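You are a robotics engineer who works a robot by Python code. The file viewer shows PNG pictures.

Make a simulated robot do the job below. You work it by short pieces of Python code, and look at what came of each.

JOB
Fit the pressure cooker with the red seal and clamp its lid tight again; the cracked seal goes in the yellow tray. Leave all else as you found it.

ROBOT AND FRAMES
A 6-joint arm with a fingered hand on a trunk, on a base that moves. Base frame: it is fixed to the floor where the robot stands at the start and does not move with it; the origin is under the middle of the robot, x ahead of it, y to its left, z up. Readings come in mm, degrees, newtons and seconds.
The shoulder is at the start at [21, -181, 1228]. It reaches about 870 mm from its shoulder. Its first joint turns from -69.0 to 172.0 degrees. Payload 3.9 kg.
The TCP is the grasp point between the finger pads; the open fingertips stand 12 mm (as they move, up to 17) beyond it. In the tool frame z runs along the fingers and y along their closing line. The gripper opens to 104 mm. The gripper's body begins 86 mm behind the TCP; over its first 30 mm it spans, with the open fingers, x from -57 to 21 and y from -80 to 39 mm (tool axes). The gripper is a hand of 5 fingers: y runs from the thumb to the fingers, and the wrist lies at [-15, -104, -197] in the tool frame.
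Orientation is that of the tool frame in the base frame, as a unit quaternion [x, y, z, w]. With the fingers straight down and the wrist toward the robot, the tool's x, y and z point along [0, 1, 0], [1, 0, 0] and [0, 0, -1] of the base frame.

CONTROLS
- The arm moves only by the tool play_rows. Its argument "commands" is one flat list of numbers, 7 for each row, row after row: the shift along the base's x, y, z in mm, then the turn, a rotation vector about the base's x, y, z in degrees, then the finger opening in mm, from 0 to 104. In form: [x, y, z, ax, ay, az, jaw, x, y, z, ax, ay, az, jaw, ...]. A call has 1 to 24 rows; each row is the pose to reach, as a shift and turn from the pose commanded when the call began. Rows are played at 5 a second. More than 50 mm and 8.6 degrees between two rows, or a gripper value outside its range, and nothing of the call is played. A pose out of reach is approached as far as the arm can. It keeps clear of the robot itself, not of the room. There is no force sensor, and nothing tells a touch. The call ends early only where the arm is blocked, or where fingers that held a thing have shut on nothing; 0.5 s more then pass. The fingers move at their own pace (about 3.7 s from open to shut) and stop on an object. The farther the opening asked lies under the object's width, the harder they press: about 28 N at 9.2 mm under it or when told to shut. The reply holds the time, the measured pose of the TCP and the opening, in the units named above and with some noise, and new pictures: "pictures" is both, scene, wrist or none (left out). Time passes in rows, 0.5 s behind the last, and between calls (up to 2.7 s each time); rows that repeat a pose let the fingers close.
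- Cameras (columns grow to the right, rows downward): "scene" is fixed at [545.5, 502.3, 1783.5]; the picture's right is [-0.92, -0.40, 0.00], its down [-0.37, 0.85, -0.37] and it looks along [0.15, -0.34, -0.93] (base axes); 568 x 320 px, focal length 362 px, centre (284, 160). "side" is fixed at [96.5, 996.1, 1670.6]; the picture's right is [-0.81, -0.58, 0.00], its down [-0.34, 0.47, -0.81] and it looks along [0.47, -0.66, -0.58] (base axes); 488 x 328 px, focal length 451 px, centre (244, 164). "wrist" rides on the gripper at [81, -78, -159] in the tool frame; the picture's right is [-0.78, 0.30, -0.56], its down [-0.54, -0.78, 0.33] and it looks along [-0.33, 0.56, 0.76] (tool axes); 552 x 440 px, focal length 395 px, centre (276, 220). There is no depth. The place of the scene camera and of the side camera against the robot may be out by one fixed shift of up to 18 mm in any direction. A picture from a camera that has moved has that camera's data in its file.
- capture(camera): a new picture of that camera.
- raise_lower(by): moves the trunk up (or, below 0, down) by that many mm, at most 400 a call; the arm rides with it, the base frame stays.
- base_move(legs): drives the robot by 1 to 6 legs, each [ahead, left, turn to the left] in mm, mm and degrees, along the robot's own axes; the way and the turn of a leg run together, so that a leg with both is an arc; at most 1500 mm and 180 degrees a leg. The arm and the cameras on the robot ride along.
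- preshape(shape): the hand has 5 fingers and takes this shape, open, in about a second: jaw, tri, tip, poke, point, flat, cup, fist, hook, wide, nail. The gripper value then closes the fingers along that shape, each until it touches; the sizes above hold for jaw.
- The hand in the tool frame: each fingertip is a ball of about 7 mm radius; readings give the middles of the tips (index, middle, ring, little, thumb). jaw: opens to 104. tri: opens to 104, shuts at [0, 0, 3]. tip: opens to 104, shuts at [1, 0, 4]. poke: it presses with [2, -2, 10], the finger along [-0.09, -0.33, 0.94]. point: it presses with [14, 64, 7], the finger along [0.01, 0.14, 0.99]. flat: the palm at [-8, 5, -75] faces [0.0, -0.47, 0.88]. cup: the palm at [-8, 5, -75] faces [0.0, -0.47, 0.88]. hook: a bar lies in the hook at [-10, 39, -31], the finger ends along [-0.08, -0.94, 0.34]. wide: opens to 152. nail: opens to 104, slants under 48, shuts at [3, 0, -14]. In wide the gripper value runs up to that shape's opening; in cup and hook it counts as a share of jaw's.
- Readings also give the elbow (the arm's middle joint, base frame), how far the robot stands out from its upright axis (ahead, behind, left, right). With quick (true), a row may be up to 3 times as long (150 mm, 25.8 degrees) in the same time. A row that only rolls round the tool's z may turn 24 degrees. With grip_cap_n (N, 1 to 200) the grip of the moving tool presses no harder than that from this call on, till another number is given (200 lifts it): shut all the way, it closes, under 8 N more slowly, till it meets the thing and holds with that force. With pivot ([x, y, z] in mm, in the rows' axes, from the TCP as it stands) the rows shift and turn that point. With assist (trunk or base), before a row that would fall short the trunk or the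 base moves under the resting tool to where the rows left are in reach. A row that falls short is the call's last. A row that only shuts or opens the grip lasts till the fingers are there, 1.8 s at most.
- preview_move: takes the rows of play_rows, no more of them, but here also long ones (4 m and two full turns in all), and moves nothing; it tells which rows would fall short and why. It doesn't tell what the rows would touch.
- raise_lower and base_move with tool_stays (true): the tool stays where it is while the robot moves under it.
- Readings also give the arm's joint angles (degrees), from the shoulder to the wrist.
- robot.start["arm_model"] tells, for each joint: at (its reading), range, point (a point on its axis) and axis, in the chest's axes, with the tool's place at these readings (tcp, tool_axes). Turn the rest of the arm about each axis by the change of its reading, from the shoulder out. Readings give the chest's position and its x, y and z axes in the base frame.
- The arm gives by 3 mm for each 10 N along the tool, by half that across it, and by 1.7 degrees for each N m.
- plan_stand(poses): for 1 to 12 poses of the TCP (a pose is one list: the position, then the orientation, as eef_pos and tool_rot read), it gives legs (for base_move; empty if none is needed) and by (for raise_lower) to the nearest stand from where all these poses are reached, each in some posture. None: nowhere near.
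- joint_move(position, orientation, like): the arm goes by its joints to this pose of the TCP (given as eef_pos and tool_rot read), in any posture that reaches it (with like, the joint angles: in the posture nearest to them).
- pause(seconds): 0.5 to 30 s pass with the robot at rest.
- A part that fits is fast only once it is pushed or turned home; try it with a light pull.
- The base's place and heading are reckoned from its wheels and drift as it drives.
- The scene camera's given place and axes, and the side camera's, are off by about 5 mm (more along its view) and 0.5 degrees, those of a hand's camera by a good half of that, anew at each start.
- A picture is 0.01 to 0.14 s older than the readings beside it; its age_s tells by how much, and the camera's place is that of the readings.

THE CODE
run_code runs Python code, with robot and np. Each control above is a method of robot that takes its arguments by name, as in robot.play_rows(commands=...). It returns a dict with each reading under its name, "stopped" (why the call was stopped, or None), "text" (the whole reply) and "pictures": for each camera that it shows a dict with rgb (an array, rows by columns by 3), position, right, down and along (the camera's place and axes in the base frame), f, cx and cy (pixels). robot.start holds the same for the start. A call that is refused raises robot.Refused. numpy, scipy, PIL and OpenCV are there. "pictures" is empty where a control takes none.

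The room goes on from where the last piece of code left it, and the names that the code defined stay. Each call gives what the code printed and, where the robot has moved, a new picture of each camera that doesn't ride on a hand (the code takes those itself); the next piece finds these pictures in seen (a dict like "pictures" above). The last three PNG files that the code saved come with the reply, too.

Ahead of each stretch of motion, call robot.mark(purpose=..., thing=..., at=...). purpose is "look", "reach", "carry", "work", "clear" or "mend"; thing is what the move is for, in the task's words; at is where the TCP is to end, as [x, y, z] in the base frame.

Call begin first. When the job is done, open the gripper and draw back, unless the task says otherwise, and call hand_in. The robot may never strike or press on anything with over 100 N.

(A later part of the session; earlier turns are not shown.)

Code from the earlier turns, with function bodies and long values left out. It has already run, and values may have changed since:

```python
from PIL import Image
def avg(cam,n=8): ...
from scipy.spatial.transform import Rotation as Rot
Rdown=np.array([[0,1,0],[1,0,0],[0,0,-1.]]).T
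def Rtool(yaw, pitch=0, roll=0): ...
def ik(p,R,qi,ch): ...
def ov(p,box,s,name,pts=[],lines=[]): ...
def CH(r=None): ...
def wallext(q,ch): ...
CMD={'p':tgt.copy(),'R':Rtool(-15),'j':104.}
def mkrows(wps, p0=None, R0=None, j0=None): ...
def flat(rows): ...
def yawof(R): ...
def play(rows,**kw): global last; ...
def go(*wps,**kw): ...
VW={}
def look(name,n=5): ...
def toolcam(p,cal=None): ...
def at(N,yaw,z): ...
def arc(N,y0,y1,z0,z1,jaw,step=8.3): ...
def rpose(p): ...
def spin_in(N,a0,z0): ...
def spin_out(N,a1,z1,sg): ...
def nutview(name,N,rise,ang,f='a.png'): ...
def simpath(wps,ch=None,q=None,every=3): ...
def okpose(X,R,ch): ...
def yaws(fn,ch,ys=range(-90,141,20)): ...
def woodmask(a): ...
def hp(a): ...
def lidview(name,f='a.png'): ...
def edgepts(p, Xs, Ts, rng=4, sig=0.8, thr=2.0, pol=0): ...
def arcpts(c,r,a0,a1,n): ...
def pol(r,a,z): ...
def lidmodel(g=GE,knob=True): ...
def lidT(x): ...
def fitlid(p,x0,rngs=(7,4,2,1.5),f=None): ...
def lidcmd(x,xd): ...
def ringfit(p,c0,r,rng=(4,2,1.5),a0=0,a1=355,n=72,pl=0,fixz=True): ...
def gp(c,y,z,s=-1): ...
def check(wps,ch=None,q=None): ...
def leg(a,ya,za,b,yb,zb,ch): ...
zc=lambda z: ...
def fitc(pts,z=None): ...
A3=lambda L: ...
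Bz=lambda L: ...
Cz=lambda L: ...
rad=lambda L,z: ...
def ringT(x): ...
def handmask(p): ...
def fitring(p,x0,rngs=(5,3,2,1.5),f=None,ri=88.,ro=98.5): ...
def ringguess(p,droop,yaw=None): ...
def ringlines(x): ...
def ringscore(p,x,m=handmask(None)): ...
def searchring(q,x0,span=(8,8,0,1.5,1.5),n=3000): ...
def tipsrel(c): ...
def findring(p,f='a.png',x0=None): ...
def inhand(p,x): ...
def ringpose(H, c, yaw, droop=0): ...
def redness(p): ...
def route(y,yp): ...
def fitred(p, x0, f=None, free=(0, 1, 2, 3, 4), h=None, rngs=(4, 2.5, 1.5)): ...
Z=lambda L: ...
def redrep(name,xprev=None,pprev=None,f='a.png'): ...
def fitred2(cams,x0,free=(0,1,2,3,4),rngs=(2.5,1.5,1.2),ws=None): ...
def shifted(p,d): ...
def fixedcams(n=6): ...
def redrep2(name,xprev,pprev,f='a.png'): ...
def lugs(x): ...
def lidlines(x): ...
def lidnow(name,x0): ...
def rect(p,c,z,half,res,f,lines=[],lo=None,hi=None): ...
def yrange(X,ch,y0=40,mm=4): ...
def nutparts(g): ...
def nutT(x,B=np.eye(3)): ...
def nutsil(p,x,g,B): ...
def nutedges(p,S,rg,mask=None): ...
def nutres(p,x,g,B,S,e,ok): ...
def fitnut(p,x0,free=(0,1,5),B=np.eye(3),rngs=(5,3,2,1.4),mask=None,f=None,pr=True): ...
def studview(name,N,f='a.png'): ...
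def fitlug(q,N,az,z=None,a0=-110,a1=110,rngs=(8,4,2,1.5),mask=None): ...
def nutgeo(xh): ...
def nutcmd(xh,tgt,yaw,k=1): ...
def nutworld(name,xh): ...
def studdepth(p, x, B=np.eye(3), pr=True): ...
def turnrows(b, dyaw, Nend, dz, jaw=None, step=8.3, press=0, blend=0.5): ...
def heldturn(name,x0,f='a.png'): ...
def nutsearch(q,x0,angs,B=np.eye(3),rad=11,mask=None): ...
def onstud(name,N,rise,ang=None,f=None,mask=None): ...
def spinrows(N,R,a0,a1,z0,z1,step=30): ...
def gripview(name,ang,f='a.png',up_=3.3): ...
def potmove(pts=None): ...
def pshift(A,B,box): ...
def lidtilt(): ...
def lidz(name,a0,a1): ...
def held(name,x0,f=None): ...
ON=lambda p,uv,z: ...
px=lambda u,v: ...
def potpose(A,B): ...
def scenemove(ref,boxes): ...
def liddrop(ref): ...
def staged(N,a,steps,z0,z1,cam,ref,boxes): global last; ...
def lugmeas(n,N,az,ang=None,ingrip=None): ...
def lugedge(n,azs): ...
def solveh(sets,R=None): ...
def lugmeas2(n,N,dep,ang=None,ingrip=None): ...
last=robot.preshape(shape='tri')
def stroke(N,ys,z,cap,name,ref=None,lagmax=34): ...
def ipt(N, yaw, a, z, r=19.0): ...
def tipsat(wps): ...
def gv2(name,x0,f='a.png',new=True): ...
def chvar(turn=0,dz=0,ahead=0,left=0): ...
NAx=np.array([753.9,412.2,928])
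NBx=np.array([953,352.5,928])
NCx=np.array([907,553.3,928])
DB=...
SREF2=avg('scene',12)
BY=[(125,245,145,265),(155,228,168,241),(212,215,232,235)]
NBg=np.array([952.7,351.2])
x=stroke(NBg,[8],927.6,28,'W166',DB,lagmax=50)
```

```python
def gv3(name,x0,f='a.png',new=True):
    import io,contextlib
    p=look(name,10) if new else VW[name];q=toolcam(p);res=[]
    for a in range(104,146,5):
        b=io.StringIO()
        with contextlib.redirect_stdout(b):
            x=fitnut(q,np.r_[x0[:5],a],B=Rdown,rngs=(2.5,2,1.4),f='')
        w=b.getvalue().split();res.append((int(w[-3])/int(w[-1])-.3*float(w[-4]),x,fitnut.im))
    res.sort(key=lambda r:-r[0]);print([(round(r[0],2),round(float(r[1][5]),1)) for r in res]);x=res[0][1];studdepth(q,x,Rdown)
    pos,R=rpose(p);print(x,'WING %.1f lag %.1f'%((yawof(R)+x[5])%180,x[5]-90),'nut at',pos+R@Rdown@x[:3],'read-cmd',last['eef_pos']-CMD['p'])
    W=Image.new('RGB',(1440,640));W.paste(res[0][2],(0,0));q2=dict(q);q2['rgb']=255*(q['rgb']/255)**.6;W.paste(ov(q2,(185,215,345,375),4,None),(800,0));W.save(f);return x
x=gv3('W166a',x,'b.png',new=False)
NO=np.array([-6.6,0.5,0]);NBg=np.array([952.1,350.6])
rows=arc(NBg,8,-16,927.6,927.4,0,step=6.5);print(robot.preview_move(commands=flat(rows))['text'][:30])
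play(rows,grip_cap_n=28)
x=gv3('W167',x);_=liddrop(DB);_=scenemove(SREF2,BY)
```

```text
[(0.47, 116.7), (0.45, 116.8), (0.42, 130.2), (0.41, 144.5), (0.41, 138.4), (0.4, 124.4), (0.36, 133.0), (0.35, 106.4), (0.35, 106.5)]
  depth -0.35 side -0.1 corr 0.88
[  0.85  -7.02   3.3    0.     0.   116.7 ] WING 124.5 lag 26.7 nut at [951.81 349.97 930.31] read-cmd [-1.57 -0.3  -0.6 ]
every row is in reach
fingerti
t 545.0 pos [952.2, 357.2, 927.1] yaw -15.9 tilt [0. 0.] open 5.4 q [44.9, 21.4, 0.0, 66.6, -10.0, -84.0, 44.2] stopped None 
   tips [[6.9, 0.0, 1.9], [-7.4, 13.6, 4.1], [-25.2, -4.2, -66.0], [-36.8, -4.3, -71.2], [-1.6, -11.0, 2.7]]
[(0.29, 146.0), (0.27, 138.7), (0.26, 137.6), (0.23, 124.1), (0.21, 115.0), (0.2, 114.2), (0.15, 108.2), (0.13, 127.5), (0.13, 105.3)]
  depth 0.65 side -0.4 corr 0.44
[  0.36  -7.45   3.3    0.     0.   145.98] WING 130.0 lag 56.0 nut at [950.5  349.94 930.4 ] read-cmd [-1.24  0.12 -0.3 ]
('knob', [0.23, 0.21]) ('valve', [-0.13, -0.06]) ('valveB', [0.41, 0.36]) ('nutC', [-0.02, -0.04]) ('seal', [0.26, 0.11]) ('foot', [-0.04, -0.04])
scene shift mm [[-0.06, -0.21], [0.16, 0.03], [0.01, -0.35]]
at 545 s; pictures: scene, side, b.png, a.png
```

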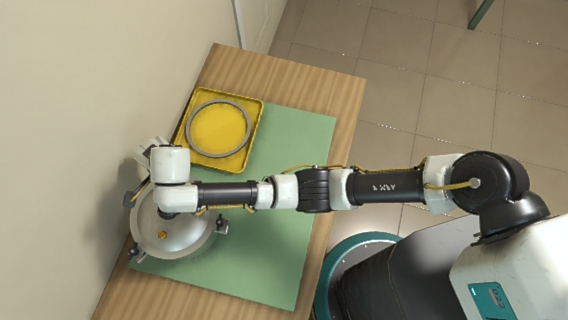

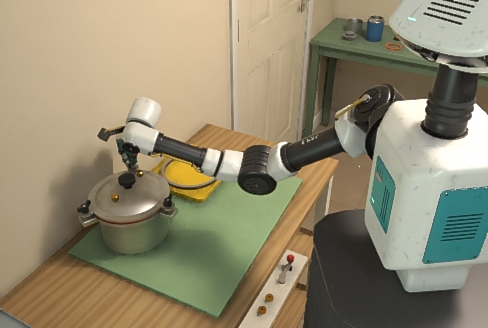

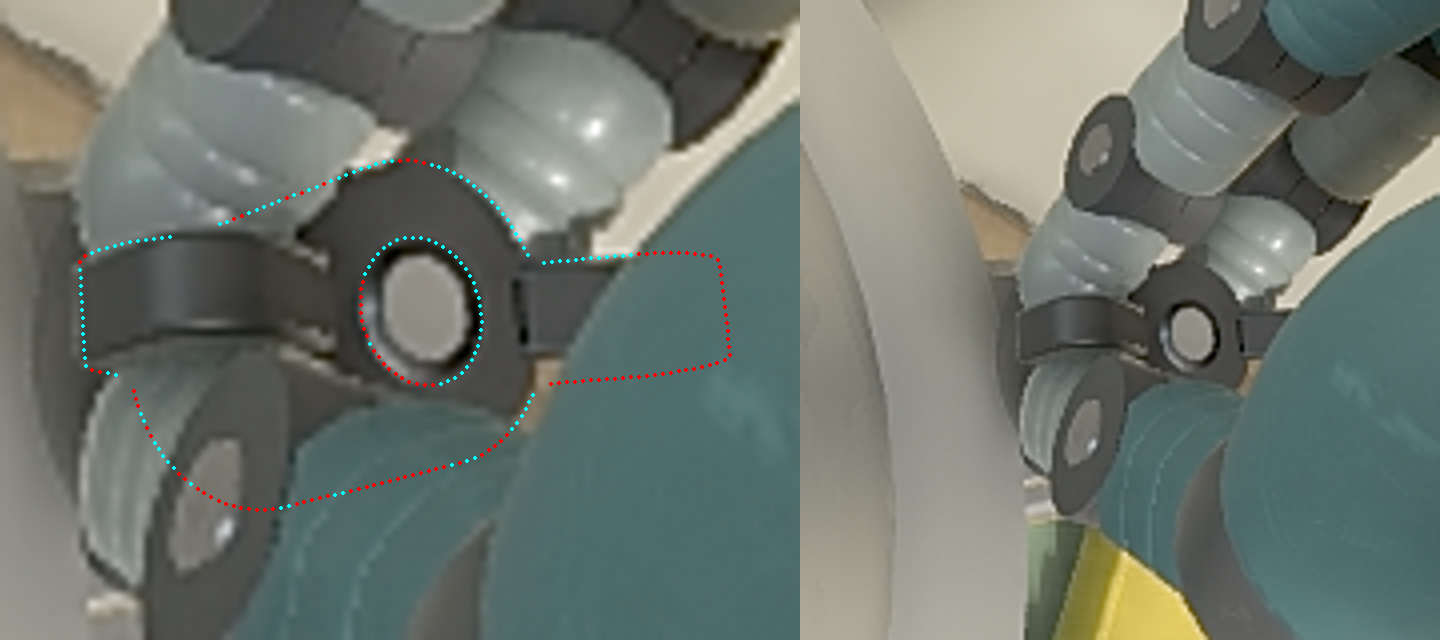

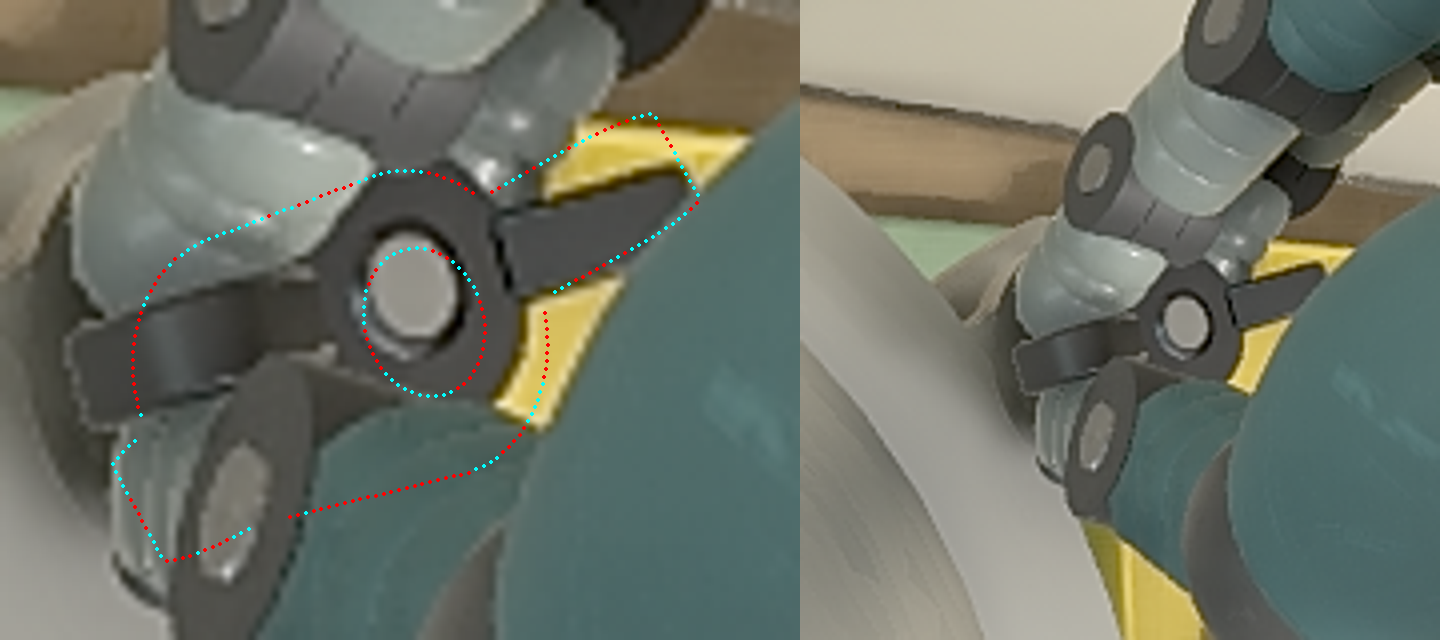

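```python
x=gv3('W167',np.array([1.6,-6,3.3,0,0,130]),'b.png',new=False)
rows=arc(NBg,-16,-34,927.4,927.3,0,step=6.5);print(robot.preview_move(commands=flat(rows))['text'][:30])
q=np.array(last['joint angles']);E=[]
for P,R,j in rows:
    q=ik(P,R,q,CH())[0];E.append(max(wallext(q,CH())))
print(E)
if max(E)<1066:
    play(rows,grip_cap_n=28)
    x=gripview('W168',130,'c.png');x=gv3('W168',x,new=False);_=liddrop(DB);_=scenemove(SREF2,BY)
```

```text
[(0.54, 131.3), (0.53, 130.8), (0.47, 139.5), (0.41, 141.3), (0.4, 124.4), (0.36, 120.6), (0.33, 103.3), (0.31, 110.5), (0.3, 112.6)]
  depth -0.45 side -0.0 corr 0.91
[  1.66  -5.68   3.3    0.     0.   131.31] WING 115.4 lag 41.3 nut at [952.23 351.28 930.4 ] read-cmd [-1.24  0.12 -0.3 ]
every row is in reach
fingerti
[989, 1001, 1014]
t 546.1 pos [954.5, 356.5, 927.3] yaw -33.8 tilt [-0.16  0.05] open 5.3 q [50.6, 18.1, 0.0, 56.3, -20.5, -87.8, 60.3] stopped None 
   tips [[8.6, 0.3, 1.9], [-9.0, 13.6, 3.7], [-25.2, -4.2, -66.0], [-36.8, -4.3, -71.2], [-3.4, -12.4, 2.7]]
nut [  1.52  -6.29   3.3    0.     0.   134.03] med 0.27 163 / 254
  depth -0.30 side -0.1 corr 0.94
WING 100.2 nut at [952.27 350.43 930.6 ] read-cmd [-0.88  0.15  0.  ]
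[(0.56, 133.9), (0.55, 134.0), (0.41, 138.9), (0.41, 142.4), (0.39, 126.5), (0.36, 114.8), (0.35, 106.4), (0.34, 103.6), (0.33, 118.1)]
  depth -0.25 side -0.0 corr 0.95
[  1.59  -6.29   3.3    0.     0.   133.86] WING 100.0 lag 43.9 nut at [952.32 350.39 930.6 ] read-cmd [-0.88  0.15  0.  ]
('knob', [0.21, 0.16]) ('valve', [-0.12, -0.12]) ('valveB', [0.12, 0.38]) ('nutC', [-0.04, -0.03]) ('seal', [0.26, 0.1]) ('foot', [0.05, 0.2])
scene shift mm [[-0.03, -0.27], [0.19, 0.13], [-0.23, 0.89]]
at 546 s; pictures: scene, side, b.png, c.png, a.png
```

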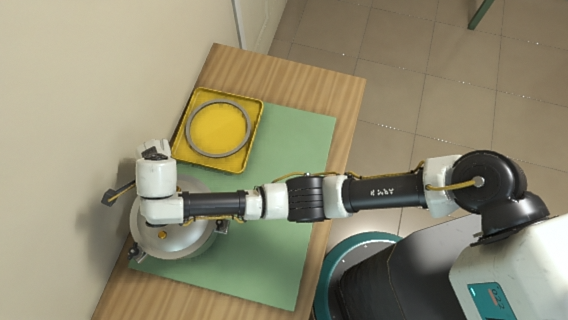

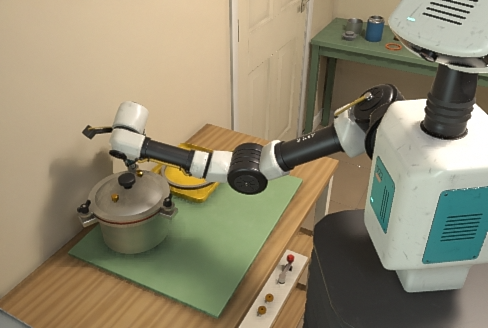

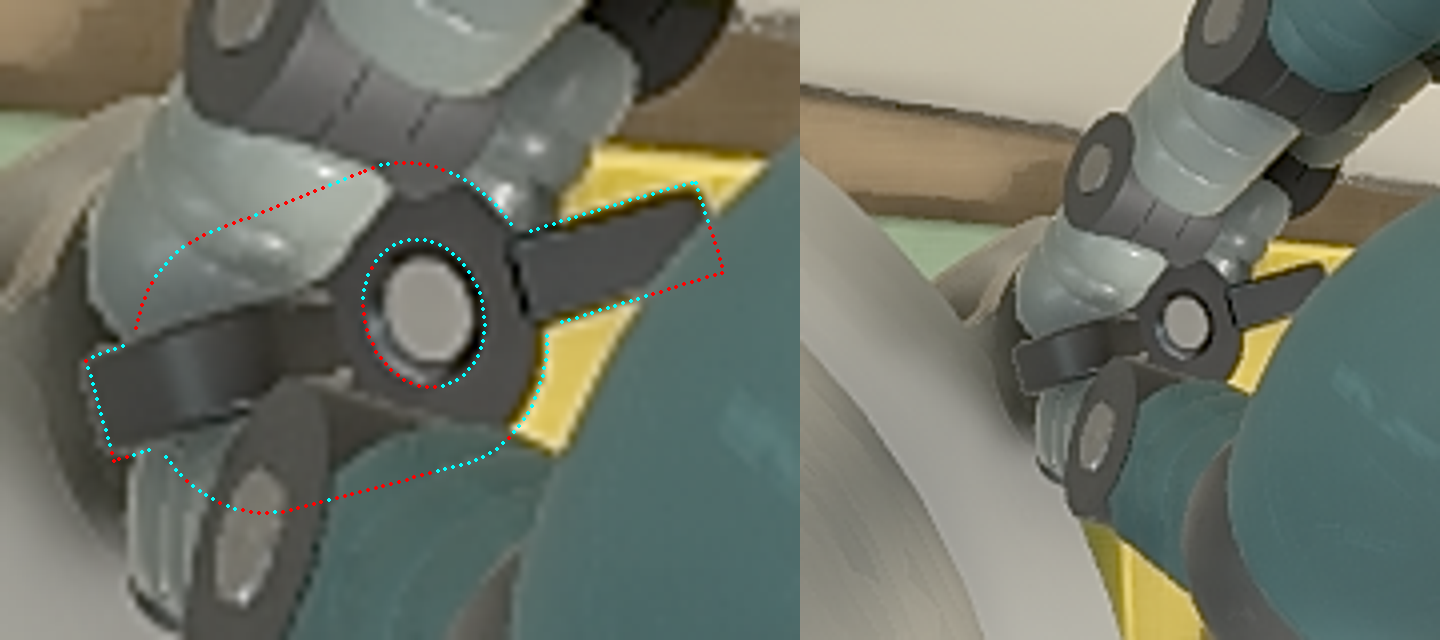

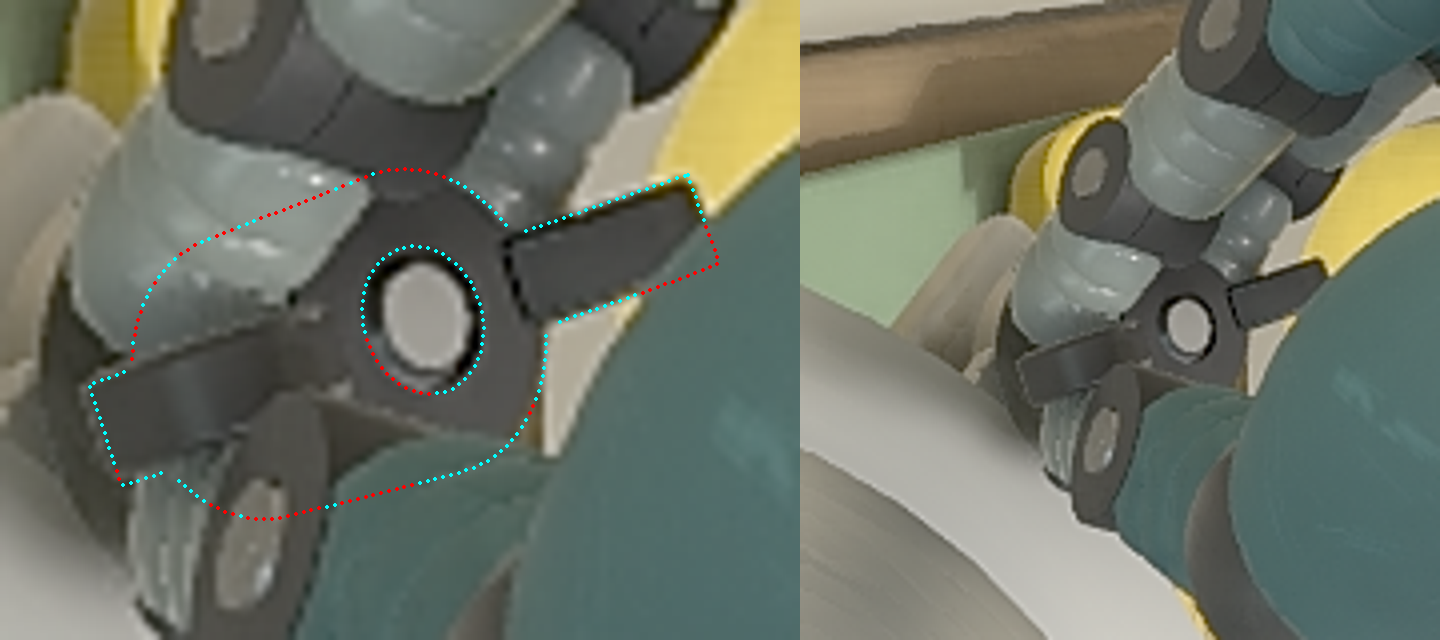

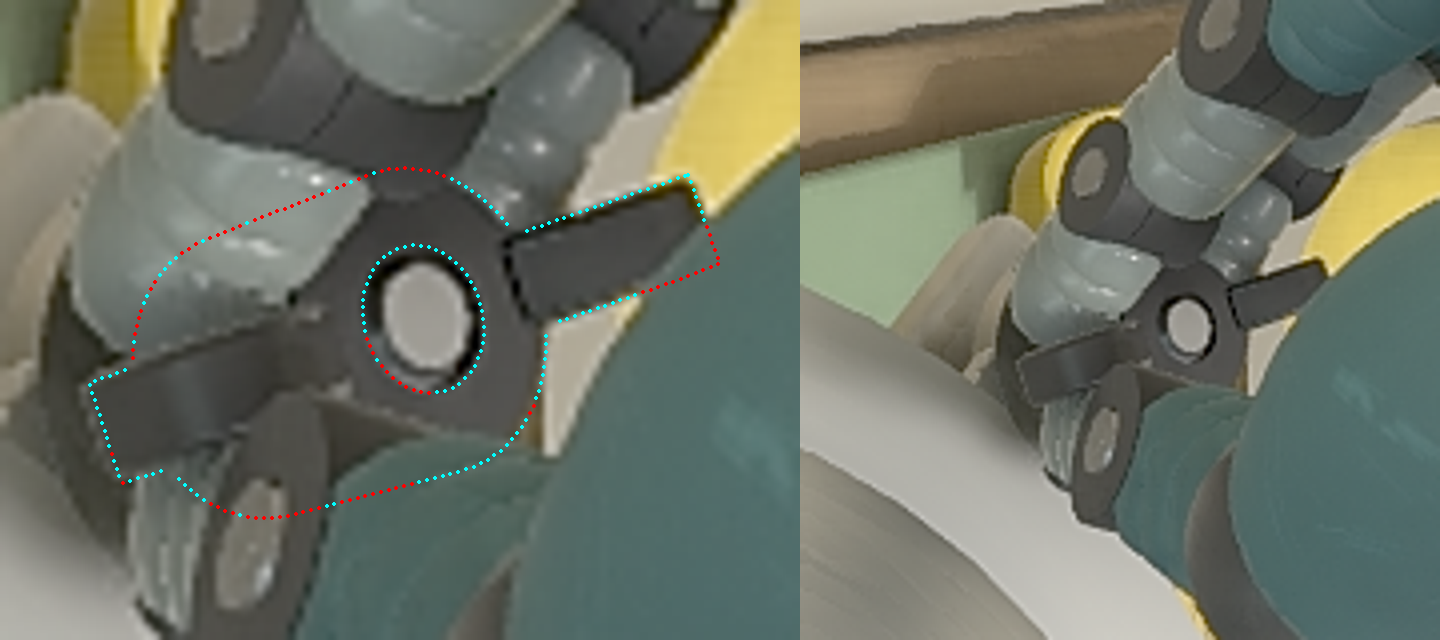

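```python
NO=np.array([-6.3,1.2,0]);NBg=np.array([952.2,350.6])
rows=arc(NBg,-34,-55,927.3,927.2,0,step=6.5);t=robot.preview_move(commands=flat(rows))['text'];print(t[:30])
q=np.array(last['joint angles']);E=[]
for P,R,j in rows:
    q=ik(P,R,q,CH())[0];E.append(max(wallext(q,CH())))
print(E)
if max(E)<1060 and t.startswith('every'):
    play(rows,grip_cap_n=28)
    x=gripview('W169',136,'a.png');x=gv3('W169',x,new=False);_=liddrop(DB);_=scenemove(SREF2,BY)
```

```text
every row is in reach
fingerti
[1024, 1034, 1045, 1055]
t 547.3 pos [955.8, 356.0, 926.9] yaw -54.1 tilt [ 0.04 -0.11] open 5.5 q [59.9, 15.5, 0.0, 38.5, -28.6, -91.0, 80.1] stopped None 
   tips [[8.6, 0.3, 1.9], [-9.9, 14.8, 3.4], [-25.2, -4.2, -66.0], [-36.8, -4.3, -71.2], [-3.7, -12.4, 2.2]]
nut [  1.78  -6.86   3.3    0.     0.   134.55] med 0.2 156 / 253
  depth -0.45 side -0.0 corr 0.91
WING 80.2 nut at [951.25 350.57 930.21] read-cmd [-0.87  0.8  -0.3 ]
[(0.56, 134.5), (0.55, 134.2), (0.44, 142.1), (0.43, 136.1), (0.36, 107.5), (0.33, 125.5), (0.33, 105.5), (0.32, 113.0), (0.31, 116.2)]
  depth -0.45 side -0.0 corr 0.91
[  1.8   -6.86   3.3    0.     0.   134.5 ] WING 80.1 lag 44.5 nut at [951.27 350.55 930.21] read-cmd [-0.87  0.8  -0.3 ]
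('knob', [0.23, 0.17]) ('valve', [-0.19, -0.01]) ('valveB', [0.15, 0.39]) ('nutC', [0.01, -0.1]) ('seal', [0.24, 0.1]) ('foot', [0.14, 0.23])
scene shift mm [[-0.07, -0.47], [0.02, 0.62], [1.1, 0.48]]
at 547 s; pictures: scene, side, a.png
```

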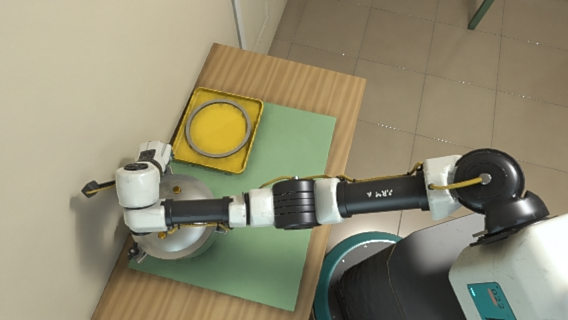

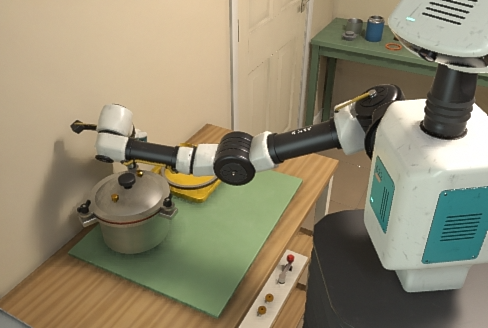

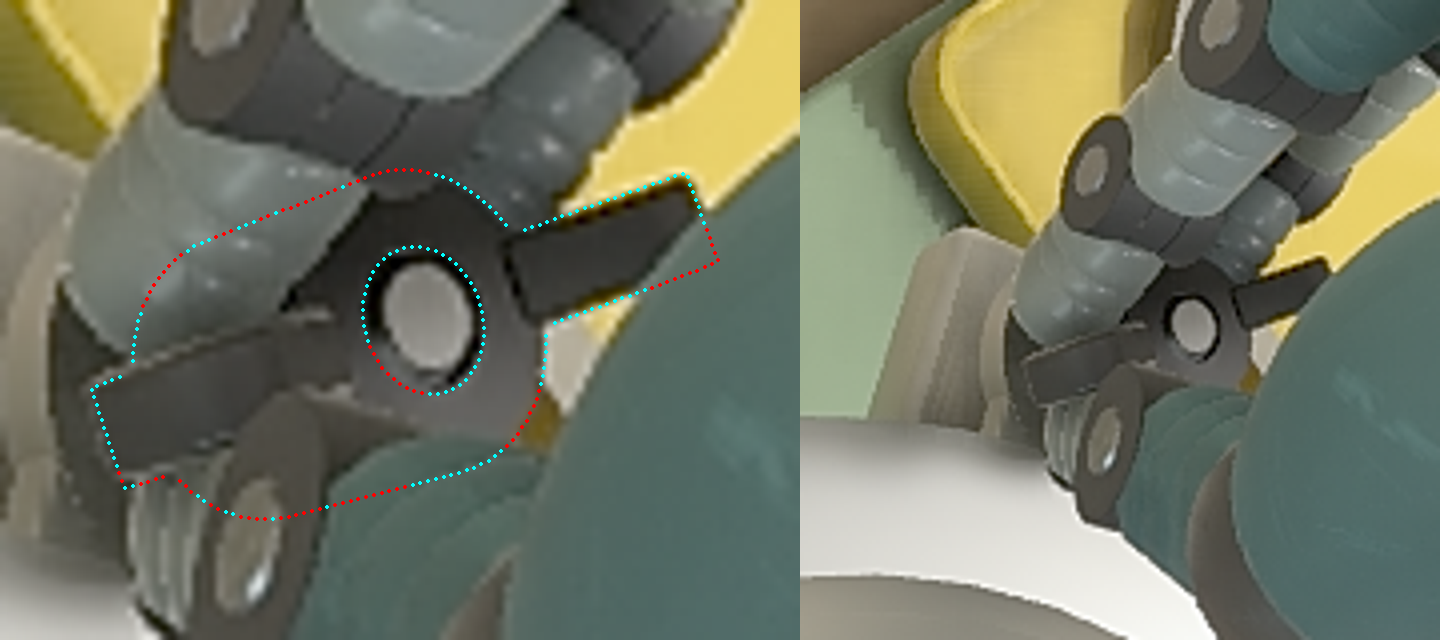

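```python
def pose(X,y): return list(map(float,X))+Rot.from_matrix(Rtool(y)).as_quat().tolist()
for nm,ps in (('B125',[pose(NBx,y) for y in(128,90,40)]),('C145',[pose(NCx,y) for y in(146,100,50)]),('A150',[pose(NAx,y) for y in(153,100,40,0)]),
              ('all',[pose(NBx,y) for y in(128,90,40)]+[pose(NCx,y) for y in(146,100,50)]+[pose(NAx,y) for y in(153,100,40,0)])):
    print(nm,robot.plan_stand(poses=ps)['text'])
for turn,dz,ah,lf in((12,-60,0,0),(20,0,0,0),(30,0,0,0),(40,0,0,0),(30,100,0,0),(40,100,0,0),(20,0,-50,-150),(30,0,-50,-150),(40,0,-50,-150),(50,0,-50,-150)):
    c=chvar(turn,dz,ah,lf);print(turn,dz,ah,lf,[None if r is None else (r[0][0],r[1][0]) for r in (yrange(X,c,y0=60) for X in(NAx,NBx,NCx))])
print(robot.start['arm_model'])
```

```text
B125 legs: None
by: None
C145 legs: None
by: None
A150 legs: []
by: -200.0
all legs: None
by: None
12 -60 0 0 [None, (-88, 96), (-60, 104)]
20 0 0 0 [None, None, (-68, 112)]
30 0 0 0 [None, None, None]
40 0 0 0 [None, None, None]
30 100 0 0 [None, None, (-68, 108)]
40 100 0 0 [None, None, None]
20 0 -50 -150 [(-8, 148), (-56, 128), (-36, 108)]
30 0 -50 -150 [None, None, (-52, 120)]
40 0 -50 -150 [None, None, (-68, 132)]
50 0 -50 -150 [None, None, None]
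{'at': [42.61, 23.31, 0.0, 114.56, -154.04, 115.49, -169.55], 'range': [[-66.0, 170.0], [-23.0, 147.0], [0.0, 0.0], [2.0, 144.0], [-164.0, 164.0], [-115.0, 115.0], [-172.0, 172.0]], 'point': [[38.2, -108.4, 1.3], [38.2, -178.1, 1.5], [100.1, -217.6, -65.4], [266.2, -309.6, -201.3], [332.0, -304.2, -124.3], [407.8, -209.2, 53.2], [442.9, -209.3, 10.8]], 'axis': [[-0.0001, -1.0, 0.0026], [-0.7351, -0.0017, -0.678], [0.0, 0.0, 0.0], [-0.2684, -0.9176, 0.2932], [0.4098, 0.1667, 0.8968], [-0.1403, 0.983, -0.1186], [0.6372, -0.002, -0.7707]], 'slides': [False, False, False, False, False, False, False], 'tcp': [521.0, -194.7, -139.2], 'tool_axes': [[-0.0006, 1.0, -0.0031], [0.999, 0.0007, 0.0451], [0.0451, -0.0031, -0.999]]}
at 547 s; pictures: scene, side
```

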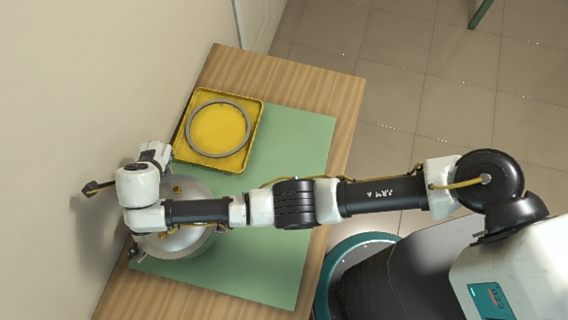

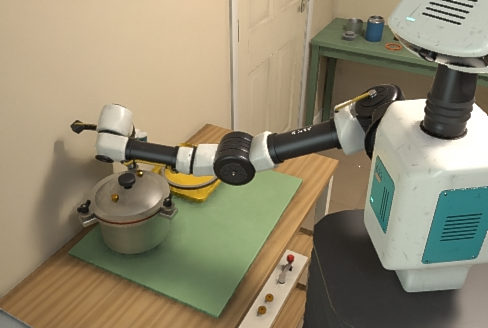

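```python
NO=np.array([-6.,-1.0,0]);NAg=np.array([752.6,412.0])
P0=CMD['p'].copy()
w1=[(None,None,28),(P0+[-1,-1,12],-53,None,12),(P0+[-6,-3,34],-47,None,25)]
w2=[([925,350,978],-41,None,35),([790,395,978],-10,None,40),(at(NAg,-2,960),-2,None,30),(at(NAg,0,945),0,None,20)]
wps=w1+w2
print(check(wps,q=np.array(last['joint angles'])));t=robot.preview_move(commands=flat(mkrows(wps)))['text'];print(t[:200])
q=np.array(last['joint angles']);E=[]
for P,R,j in mkrows(wps):
    q=ik(P,R,q,CH())[0];E.append(max(wallext(q,CH())))
print(E)
if t.startswith('every') and max(E)<1060:
    robot.mark(purpose='clear',thing='wing nut of the lid',at=w1[-1][0].tolist())
    go(*w1,grip_cap_n=19)
    robot.mark(purpose='reach',thing='wing nut of the lid',at=at(NAg,0,928).tolist())
    go(*w2)
    look('W170',8);print(onstud('W170',NAg,-0.1,105,f='a.png'))
    DA=liddrop(DB)
    Image.fromarray(np.clip(VW['W170']['rgb'],0,255).astype('uint8')).resize((1104,880),Image.LANCZOS).save('b.png')
```

```text
err 0 marg 5 sv 47 q2 4..17
every row is in reach
fingertips at the last pose, as now bent (base frame): [[754.0, 426.0, 942.0], [769.0, 408.0, 940.0], [750.0, 393.0, 1010.0], [749.0, 381.0, 1015.0], [742.0, 414.0, 942.0]]
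[1055, 1053, 1050, 1034, 996, 949, 902, 855, 809, 786, 763, 759]
t 549.9 pos [951.2, 350.1, 960.6] yaw -47.3 tilt [-0.21 -0.08] open 28.2 q [56.8, 17.0, 0.0, 50.7, -25.9, -95.3, 69.9] stopped None 
   tips [[8.7, 21.2, 3.6], [-7.8, 20.8, 3.9], [-25.9, -6.8, -55.9], [-36.5, -8.9, -62.4], [0.3, -22.0, 2.8]]
t 551.9 pos [756.6, 417.2, 946.0] yaw -0.2 tilt [0. 0.] open 28.2 q [24.7, 4.7, 0.0, 112.2, -19.3, -104.2, 30.2] stopped None 
   tips [[8.7, 21.2, 3.6], [-7.8, 20.8, 3.9], [-25.9, -6.8, -55.9], [-36.5, -8.9, -62.4], [0.3, -22.0, 2.8]]
nut [755.27 412.95 931.     0.     0.   106.33] med 0.26 222 / 250
  depth 0.05 side -0.0 corr 0.96
(array([755.27, 412.95, 931.  ,   0.  ,   0.  , 106.33]), np.float64(0.05000000000000138))
('knob', [0.05, -0.06]) ('valve', [-0.11, -0.08]) ('valveB', [0.33, 0.2]) ('nutC', [-0.09, -0.13]) ('seal', [0.24, -0.04]) ('foot', [-0.15, -0.17])
at 552 s; pictures: scene, side, a.png, b.png
```

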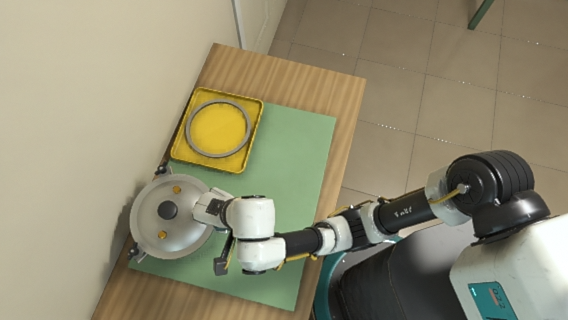

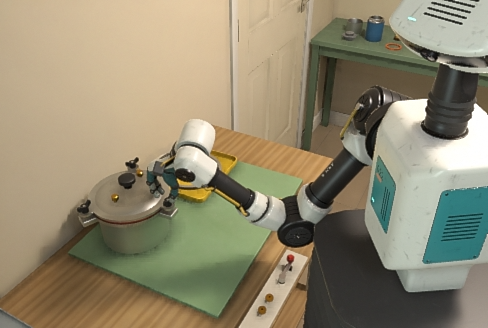

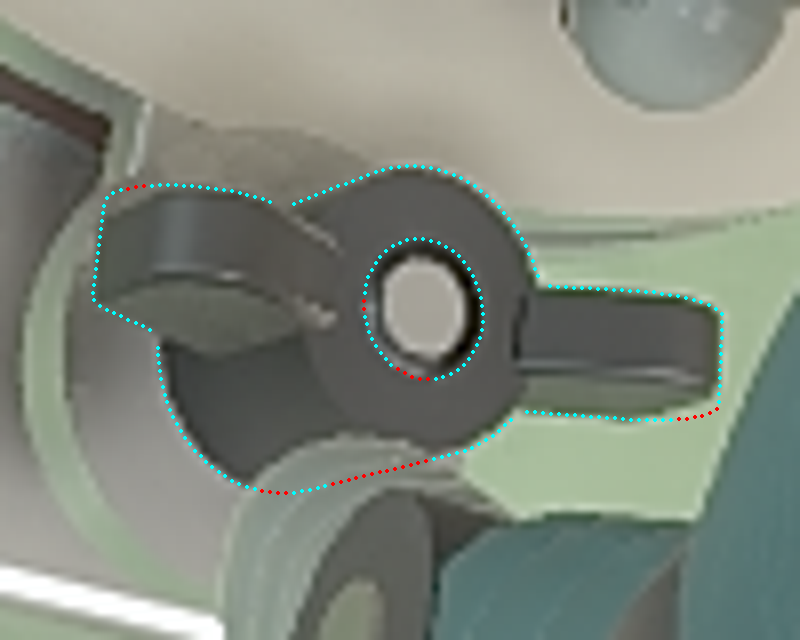

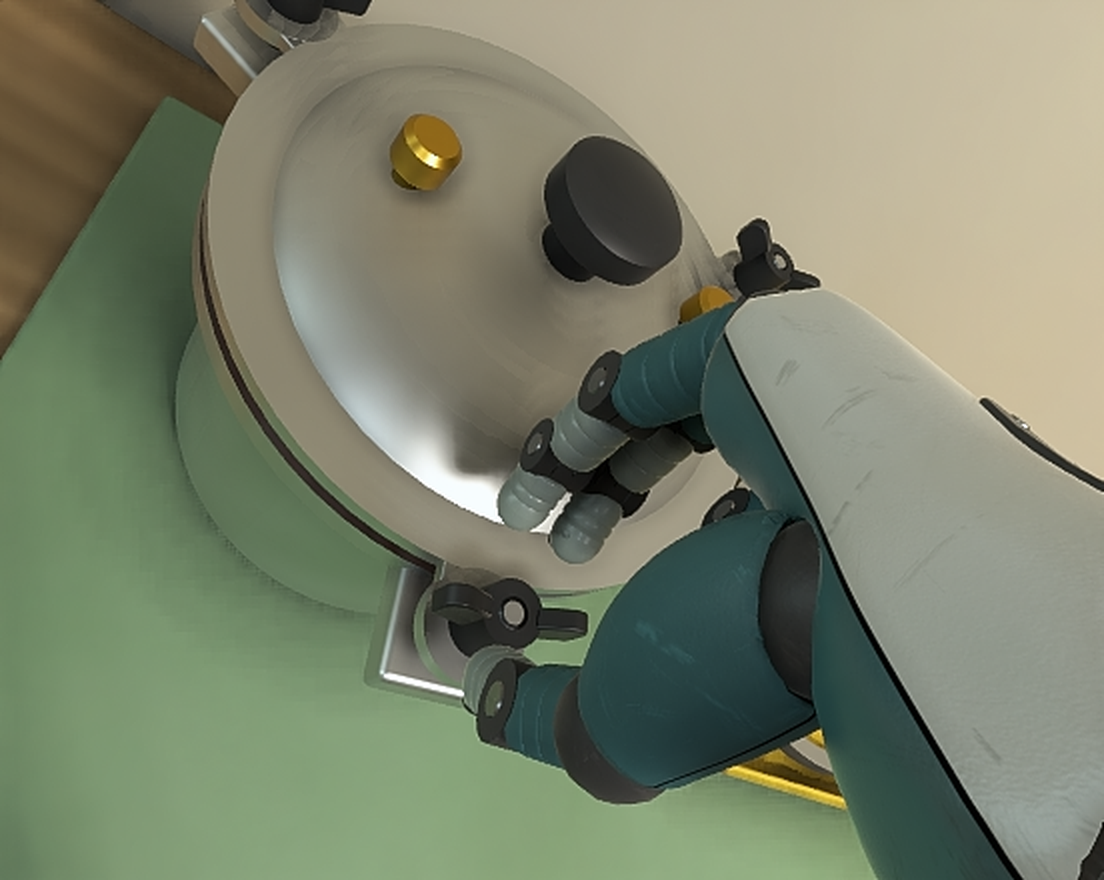

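```python
NO=np.array([-9.5,-1.0,0]);NAg=np.array([753.3,413.2])
SREF2=avg('scene',12);BZ=[(125,245,145,265),(155,228,168,241),(150,163,170,178)]
go((at(NAg,0,939),0,None,9),(at(NAg,0,927.5),0,None,6),(None,None,0),grip_cap_n=20)
def gv4(name,ang,f='a.png'):
    p=look(name,10);q=toolcam(p);x=nutsearch(q,[NO[1],NO[0],3.3,0,0,0],ang+np.arange(-24,25,4),B=Rdown,rad=12)
    import io,contextlib
    res=[]
    for a in np.arange(ang-20,ang+21,5):
        b=io.StringIO()
        with contextlib.redirect_stdout(b):
            y=fitnut(q,np.r_[x[:5],a],B=Rdown,rngs=(2.5,2,1.4),f='')
        w=b.getvalue().split();res.append((int(w[-3])/int(w[-1])-.3*float(w[-4]),y,fitnut.im))
    res.sort(key=lambda r:-r[0]);print([(round(r[0],2),round(float(r[1][5]),1)) for r in res[:4]]);x=res[0][1];studdepth(q,x,Rdown)
    pos,R=rpose(p);print(x,'WING %.1f lag %.1f'%((yawof(R)+x[5])%180,x[5]-90),'nut at',pos+R@Rdown@x[:3],'read-cmd',last['eef_pos']-CMD['p'])
    W=Image.new('RGB',(1440,640));W.paste(res[0][2],(0,0));q2=dict(q);q2['rgb']=255*(q['rgb']/255)**.6;W.paste(ov(q2,(185,215,345,375),4,None),(800,0));W.save(f);return x
x=gv4('W171',104)
_=scenemove(SREF2,BZ)
```

```text
t 554.6 pos [754.1, 422.2, 927.7] yaw -0.2 tilt [ 0.08 -0.08] open 5.0 q [22.9, 3.4, 0.0, 110.6, -20.4, -100.9, 31.1] stopped None 
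   tips [[7.5, 5.2, 3.0], [-8.6, 14.3, 4.3], [-25.5, -6.9, -60.1], [-35.6, -8.1, -65.6], [0.2, -9.5, 2.8]]
[(0.33, 93.1), (0.32, 100.7), (0.31, 102.8), (0.3, 93.9)]
  depth -0.10 side -0.1 corr 0.76
[  0.4  -10.46   3.3    0.     0.    93.12] WING 93.0 lag 3.1 nut at [754.47 411.74 931.01] read-cmd [-0.2 -0.5  0.2]
scene shift mm [[-0.0, -0.02], [-0.1, 0.02], [-0.0, -0.0]]
at 555 s; pictures: scene, side, a.png
```

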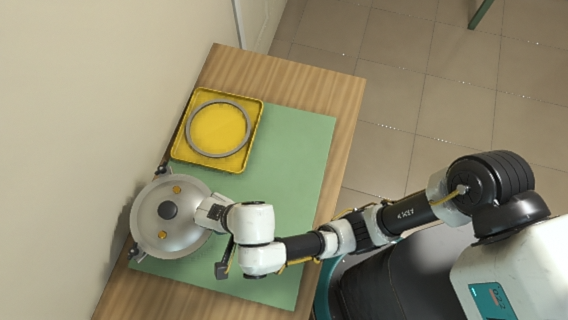

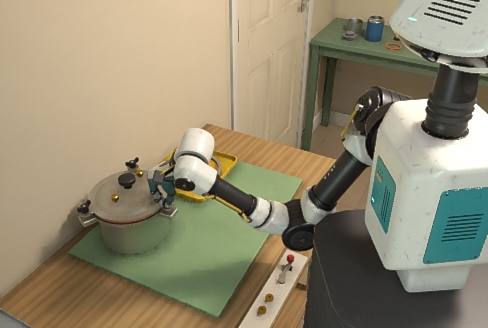

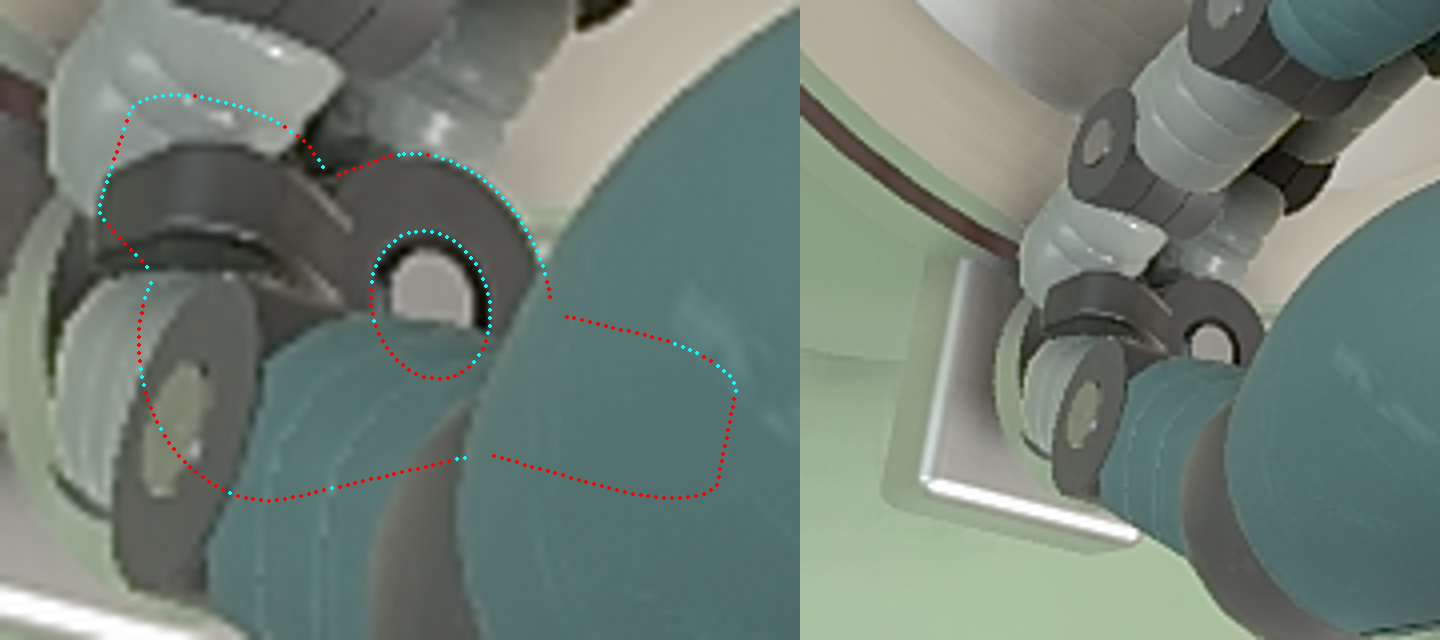

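```python
NO=np.array([-10.,0.,0]);NAg=np.array([754.0,412.6])
for ye in(-38,-35,-32):
    rows=arc(NAg,0,ye,927.5,927.5,0,step=6.5);t=robot.preview_move(commands=flat(rows))['text'];print(ye,t[:150])
    if t.startswith('every'):break
robot.mark(purpose='work',thing='wing nut of the lid',at=rows[-1][0].tolist())
if t.startswith('every'):
    play(rows,grip_cap_n=26)
    x=gv4('W172',106)
    _=scenemove(SREF2,BZ);_=liddrop(DA)
```

```text
-38 every row is in reach
fingertips at the last pose, as now bent (base frame): [[769.0, 424.0, 924.0], [766.0, 405.0, 923.0], [739.0, 405.0, 988.0], [73
t 556.3 pos [761.1, 421.0, 927.9] yaw -38.4 tilt [ 0.2  -0.16] open 5.2 q [30.8, -2.3, 0.0, 94.7, -41.6, -109.7, 60.8] stopped None 
   tips [[10.6, 5.6, 3.1], [-9.0, 14.0, 4.3], [-25.2, -4.9, -66.1], [-37.1, -6.0, -69.6], [0.4, -9.3, 3.5]]
[(0.45, 100.8), (0.42, 93.5), (0.42, 94.9), (0.41, 103.9)]
  depth -0.40 side -0.2 corr 0.83
[  1.07  -9.72   3.3    0.     0.   100.81] WING 62.5 lag 10.8 nut at [755.91 412.71 931.2 ] read-cmd [0.94 0.52 0.4 ]
scene shift mm [[0.05, 0.02], [0.12, 0.01], [0.09, 0.01]]
('knob', [0.13, 0.06]) ('valve', [0.02, 0.01]) ('valveB', [-0.79, 0.22]) ('nutC', [0.01, 0.05]) ('seal', [0.17, 0.02]) ('foot', [0.16, -0.01])
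at 556 s; pictures: scene, side, a.png
```

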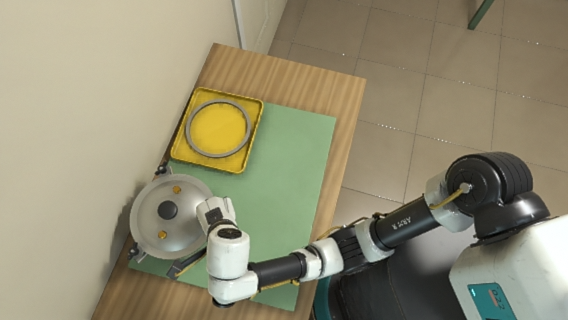

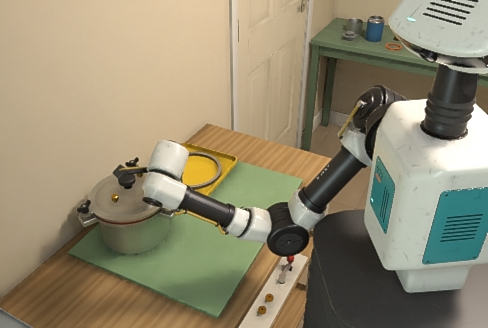

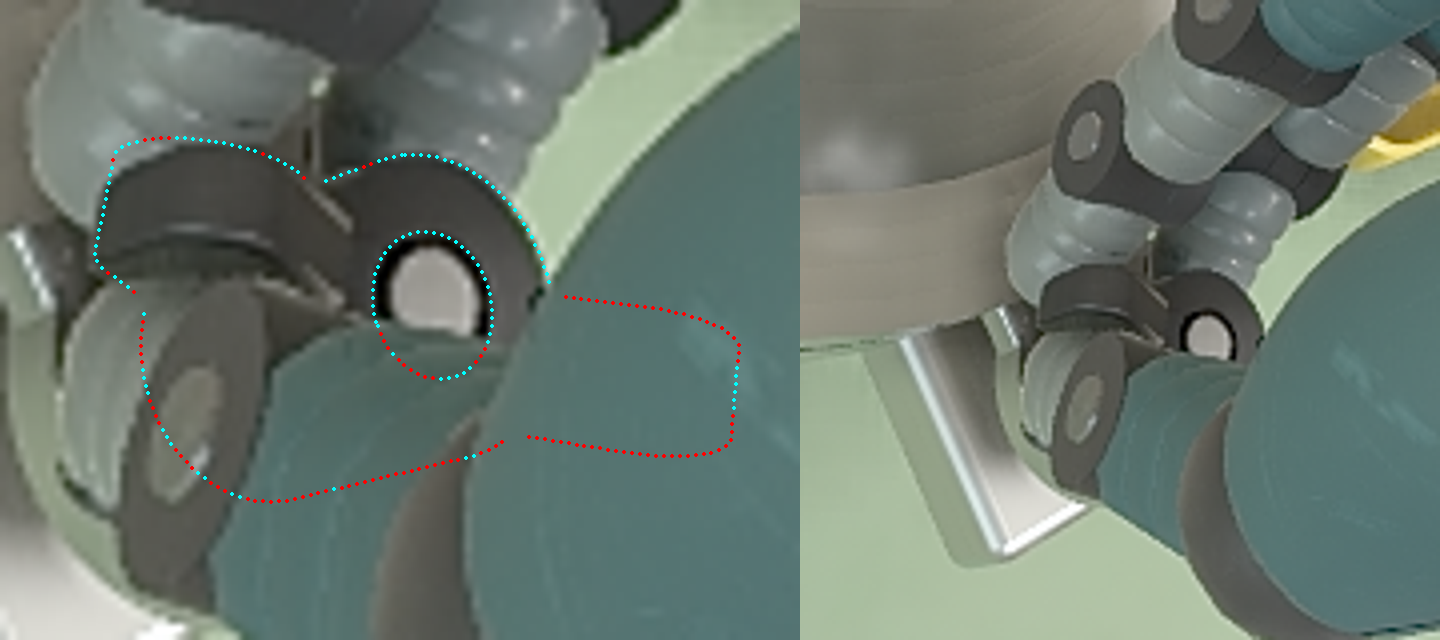

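```python
NO=np.array([-8.,-.5,0]);NAg=np.array([754.6,412.6])
P0=CMD['p'].copy()
for yg in(124,121,118):
    wps=[(None,None,28),(P0+[-1,-2,12],-36,None,13),([NAg[0]+2,NAg[1]+2,955],-28,None,18),(None,yg-14,None,40,17),(at(NAg,yg-6,952),yg-6,None,20),(at(NAg,yg,941),yg,None,20),(at(NAg,yg,928.0),None,None,7)]
    rows=mkrows(wps);t=robot.preview_move(commands=flat(rows))['text'];print(yg,len(rows),t[:150],check(wps,q=np.array(last['joint angles'])))
    if t.startswith('every'):break
if t.startswith('every'):
    robot.mark(purpose='reach',thing='wing nut of the lid',at=rows[-1][0].tolist())
    play(rows,grip_cap_n=20)
    x=gv4('W173',242-yg)
```

```text
124 16 every row is in reach
fingertips at the last pose, as now bent (base frame): [[737.0, 407.0, 924.0], [747.0, 425.0, 923.0], [771.0, 418.0, 993.0], [78 err 0 marg 3 sv 56 q2 -1..41
t 560.6 pos [746.5, 408.1, 927.7] yaw 124.0 tilt [-0.14  0.08] open 27.9 q [32.6, 35.0, 0.0, 94.8, 76.0, -111.1, -61.0] stopped None 
   tips [[9.1, 21.5, 4.4], [-9.9, 21.3, 4.9], [-25.2, -7.4, -55.2], [-36.7, -8.8, -61.2], [0.2, -22.5, 2.8]]
[(0.56, 120.6), (0.56, 120.5), (0.55, 119.4), (0.51, 126.0)]
  depth -0.35 side -0.1 corr 0.81
[ -2.21  -9.09   3.3    0.     0.   120.6 ] WING 64.6 lag 30.6 nut at [755.28 411.35 930.99] read-cmd [-1.19 -0.44 -0.3 ]
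at 561 s; pictures: scene, side, a.png
```

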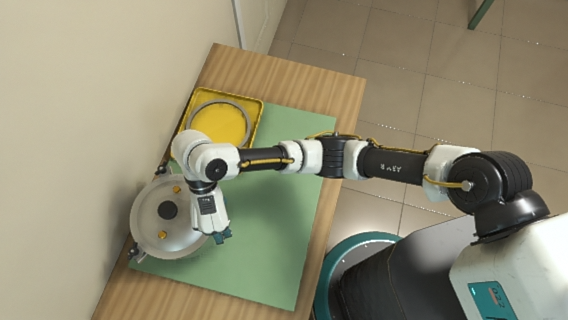

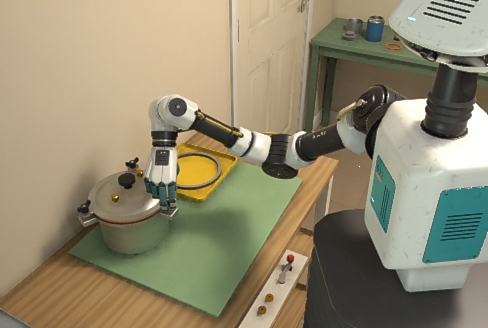

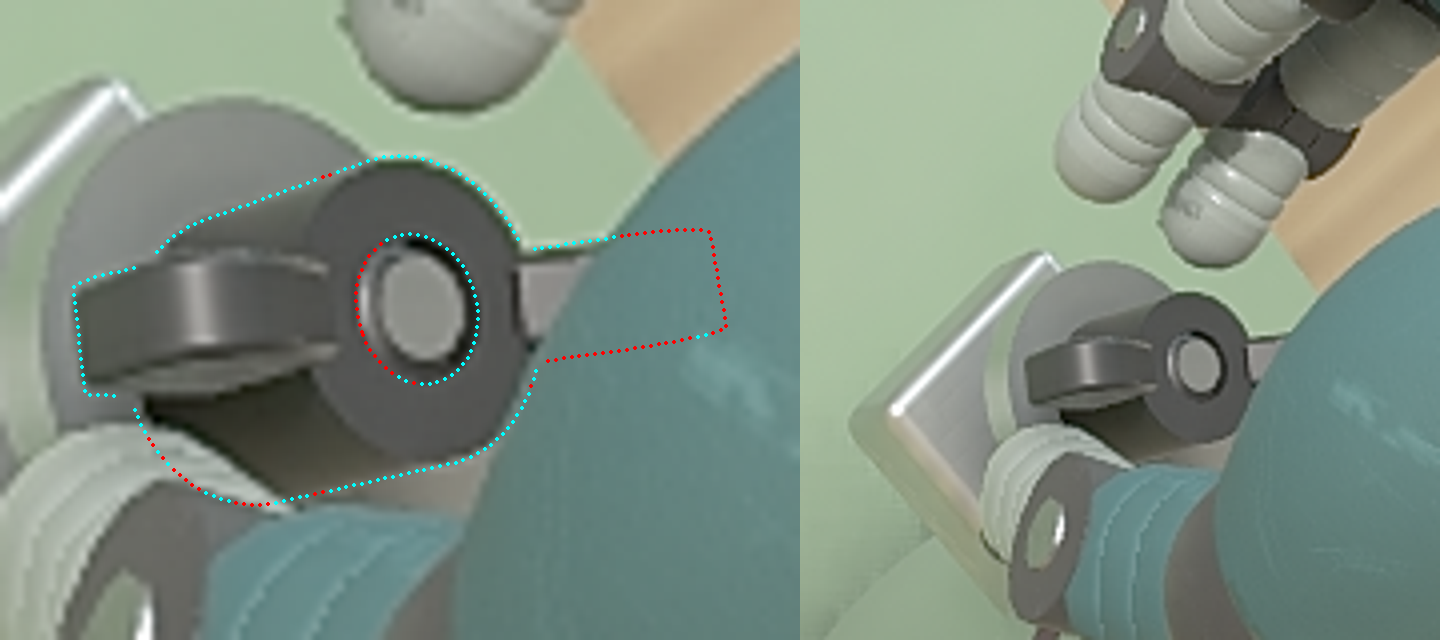

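```python
NO=np.array([-9.,.5,0]);NAg=np.array([755.4,411.9])
robot.mark(purpose='work',thing='wing nut of the lid',at=at(NAg,40,927.4).tolist())
go((at(NAg,123,927.6),123,0),grip_cap_n=26)
rows=arc(NAg,123,95,927.6,927.5,0,step=7.1);t=robot.preview_move(commands=flat(rows))['text'];print(t[:30])
if t.startswith('every'):
    play(rows,grip_cap_n=26)
    x=gv4('W174',114)
    _=scenemove(SREF2,BZ);_=liddrop(DA)
```

```text
t 561.3 pos [745.3, 406.0, 926.0] yaw 123.2 tilt [-0.25  0.04] open 13.0 q [32.2, 35.5, 0.0, 95.0, 76.4, -110.5, -60.5] stopped None 
   tips [[8.8, 11.9, 4.4], [-8.7, 16.0, 5.2], [-25.2, -7.4, -55.2], [-36.7, -8.8, -61.2], [0.5, -16.0, 3.3]]
every row is in reach
fingerti
t 562.7 pos [745.3, 410.6, 928.2] yaw 95.2 tilt [-0.12  0.22] open 5.9 q [21.5, 40.6, 0.0, 108.2, 69.7, -92.3, -33.3] stopped None 
   tips [[9.1, 1.1, 2.6], [-3.9, 10.7, 2.8], [-24.8, -6.0, -61.8], [-36.3, -7.4, -68.3], [-1.2, -11.1, 1.6]]
[(0.42, 112.1), (0.42, 112.2), (0.4, 106.8), (0.39, 118.2)]
  depth -0.35 side -0.2 corr 0.84
[  0.77 -11.47   3.3    0.     0.   112.12] WING 27.2 lag 22.1 nut at [756.66 412.38 931.49] read-cmd [-1.18 -0.02  0.7 ]
scene shift mm [[0.08, 0.05], [0.12, -0.02], [-0.01, 0.12]]
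('knob', [0.09, 0.04]) ('valve', [0.09, -0.0]) ('valveB', [-0.87, -0.37]) ('nutC', [0.01, 0.11]) ('seal', [0.13, 0.07]) ('foot', [0.14, 0.12])
at 563 s; pictures: scene, side, a.png
```

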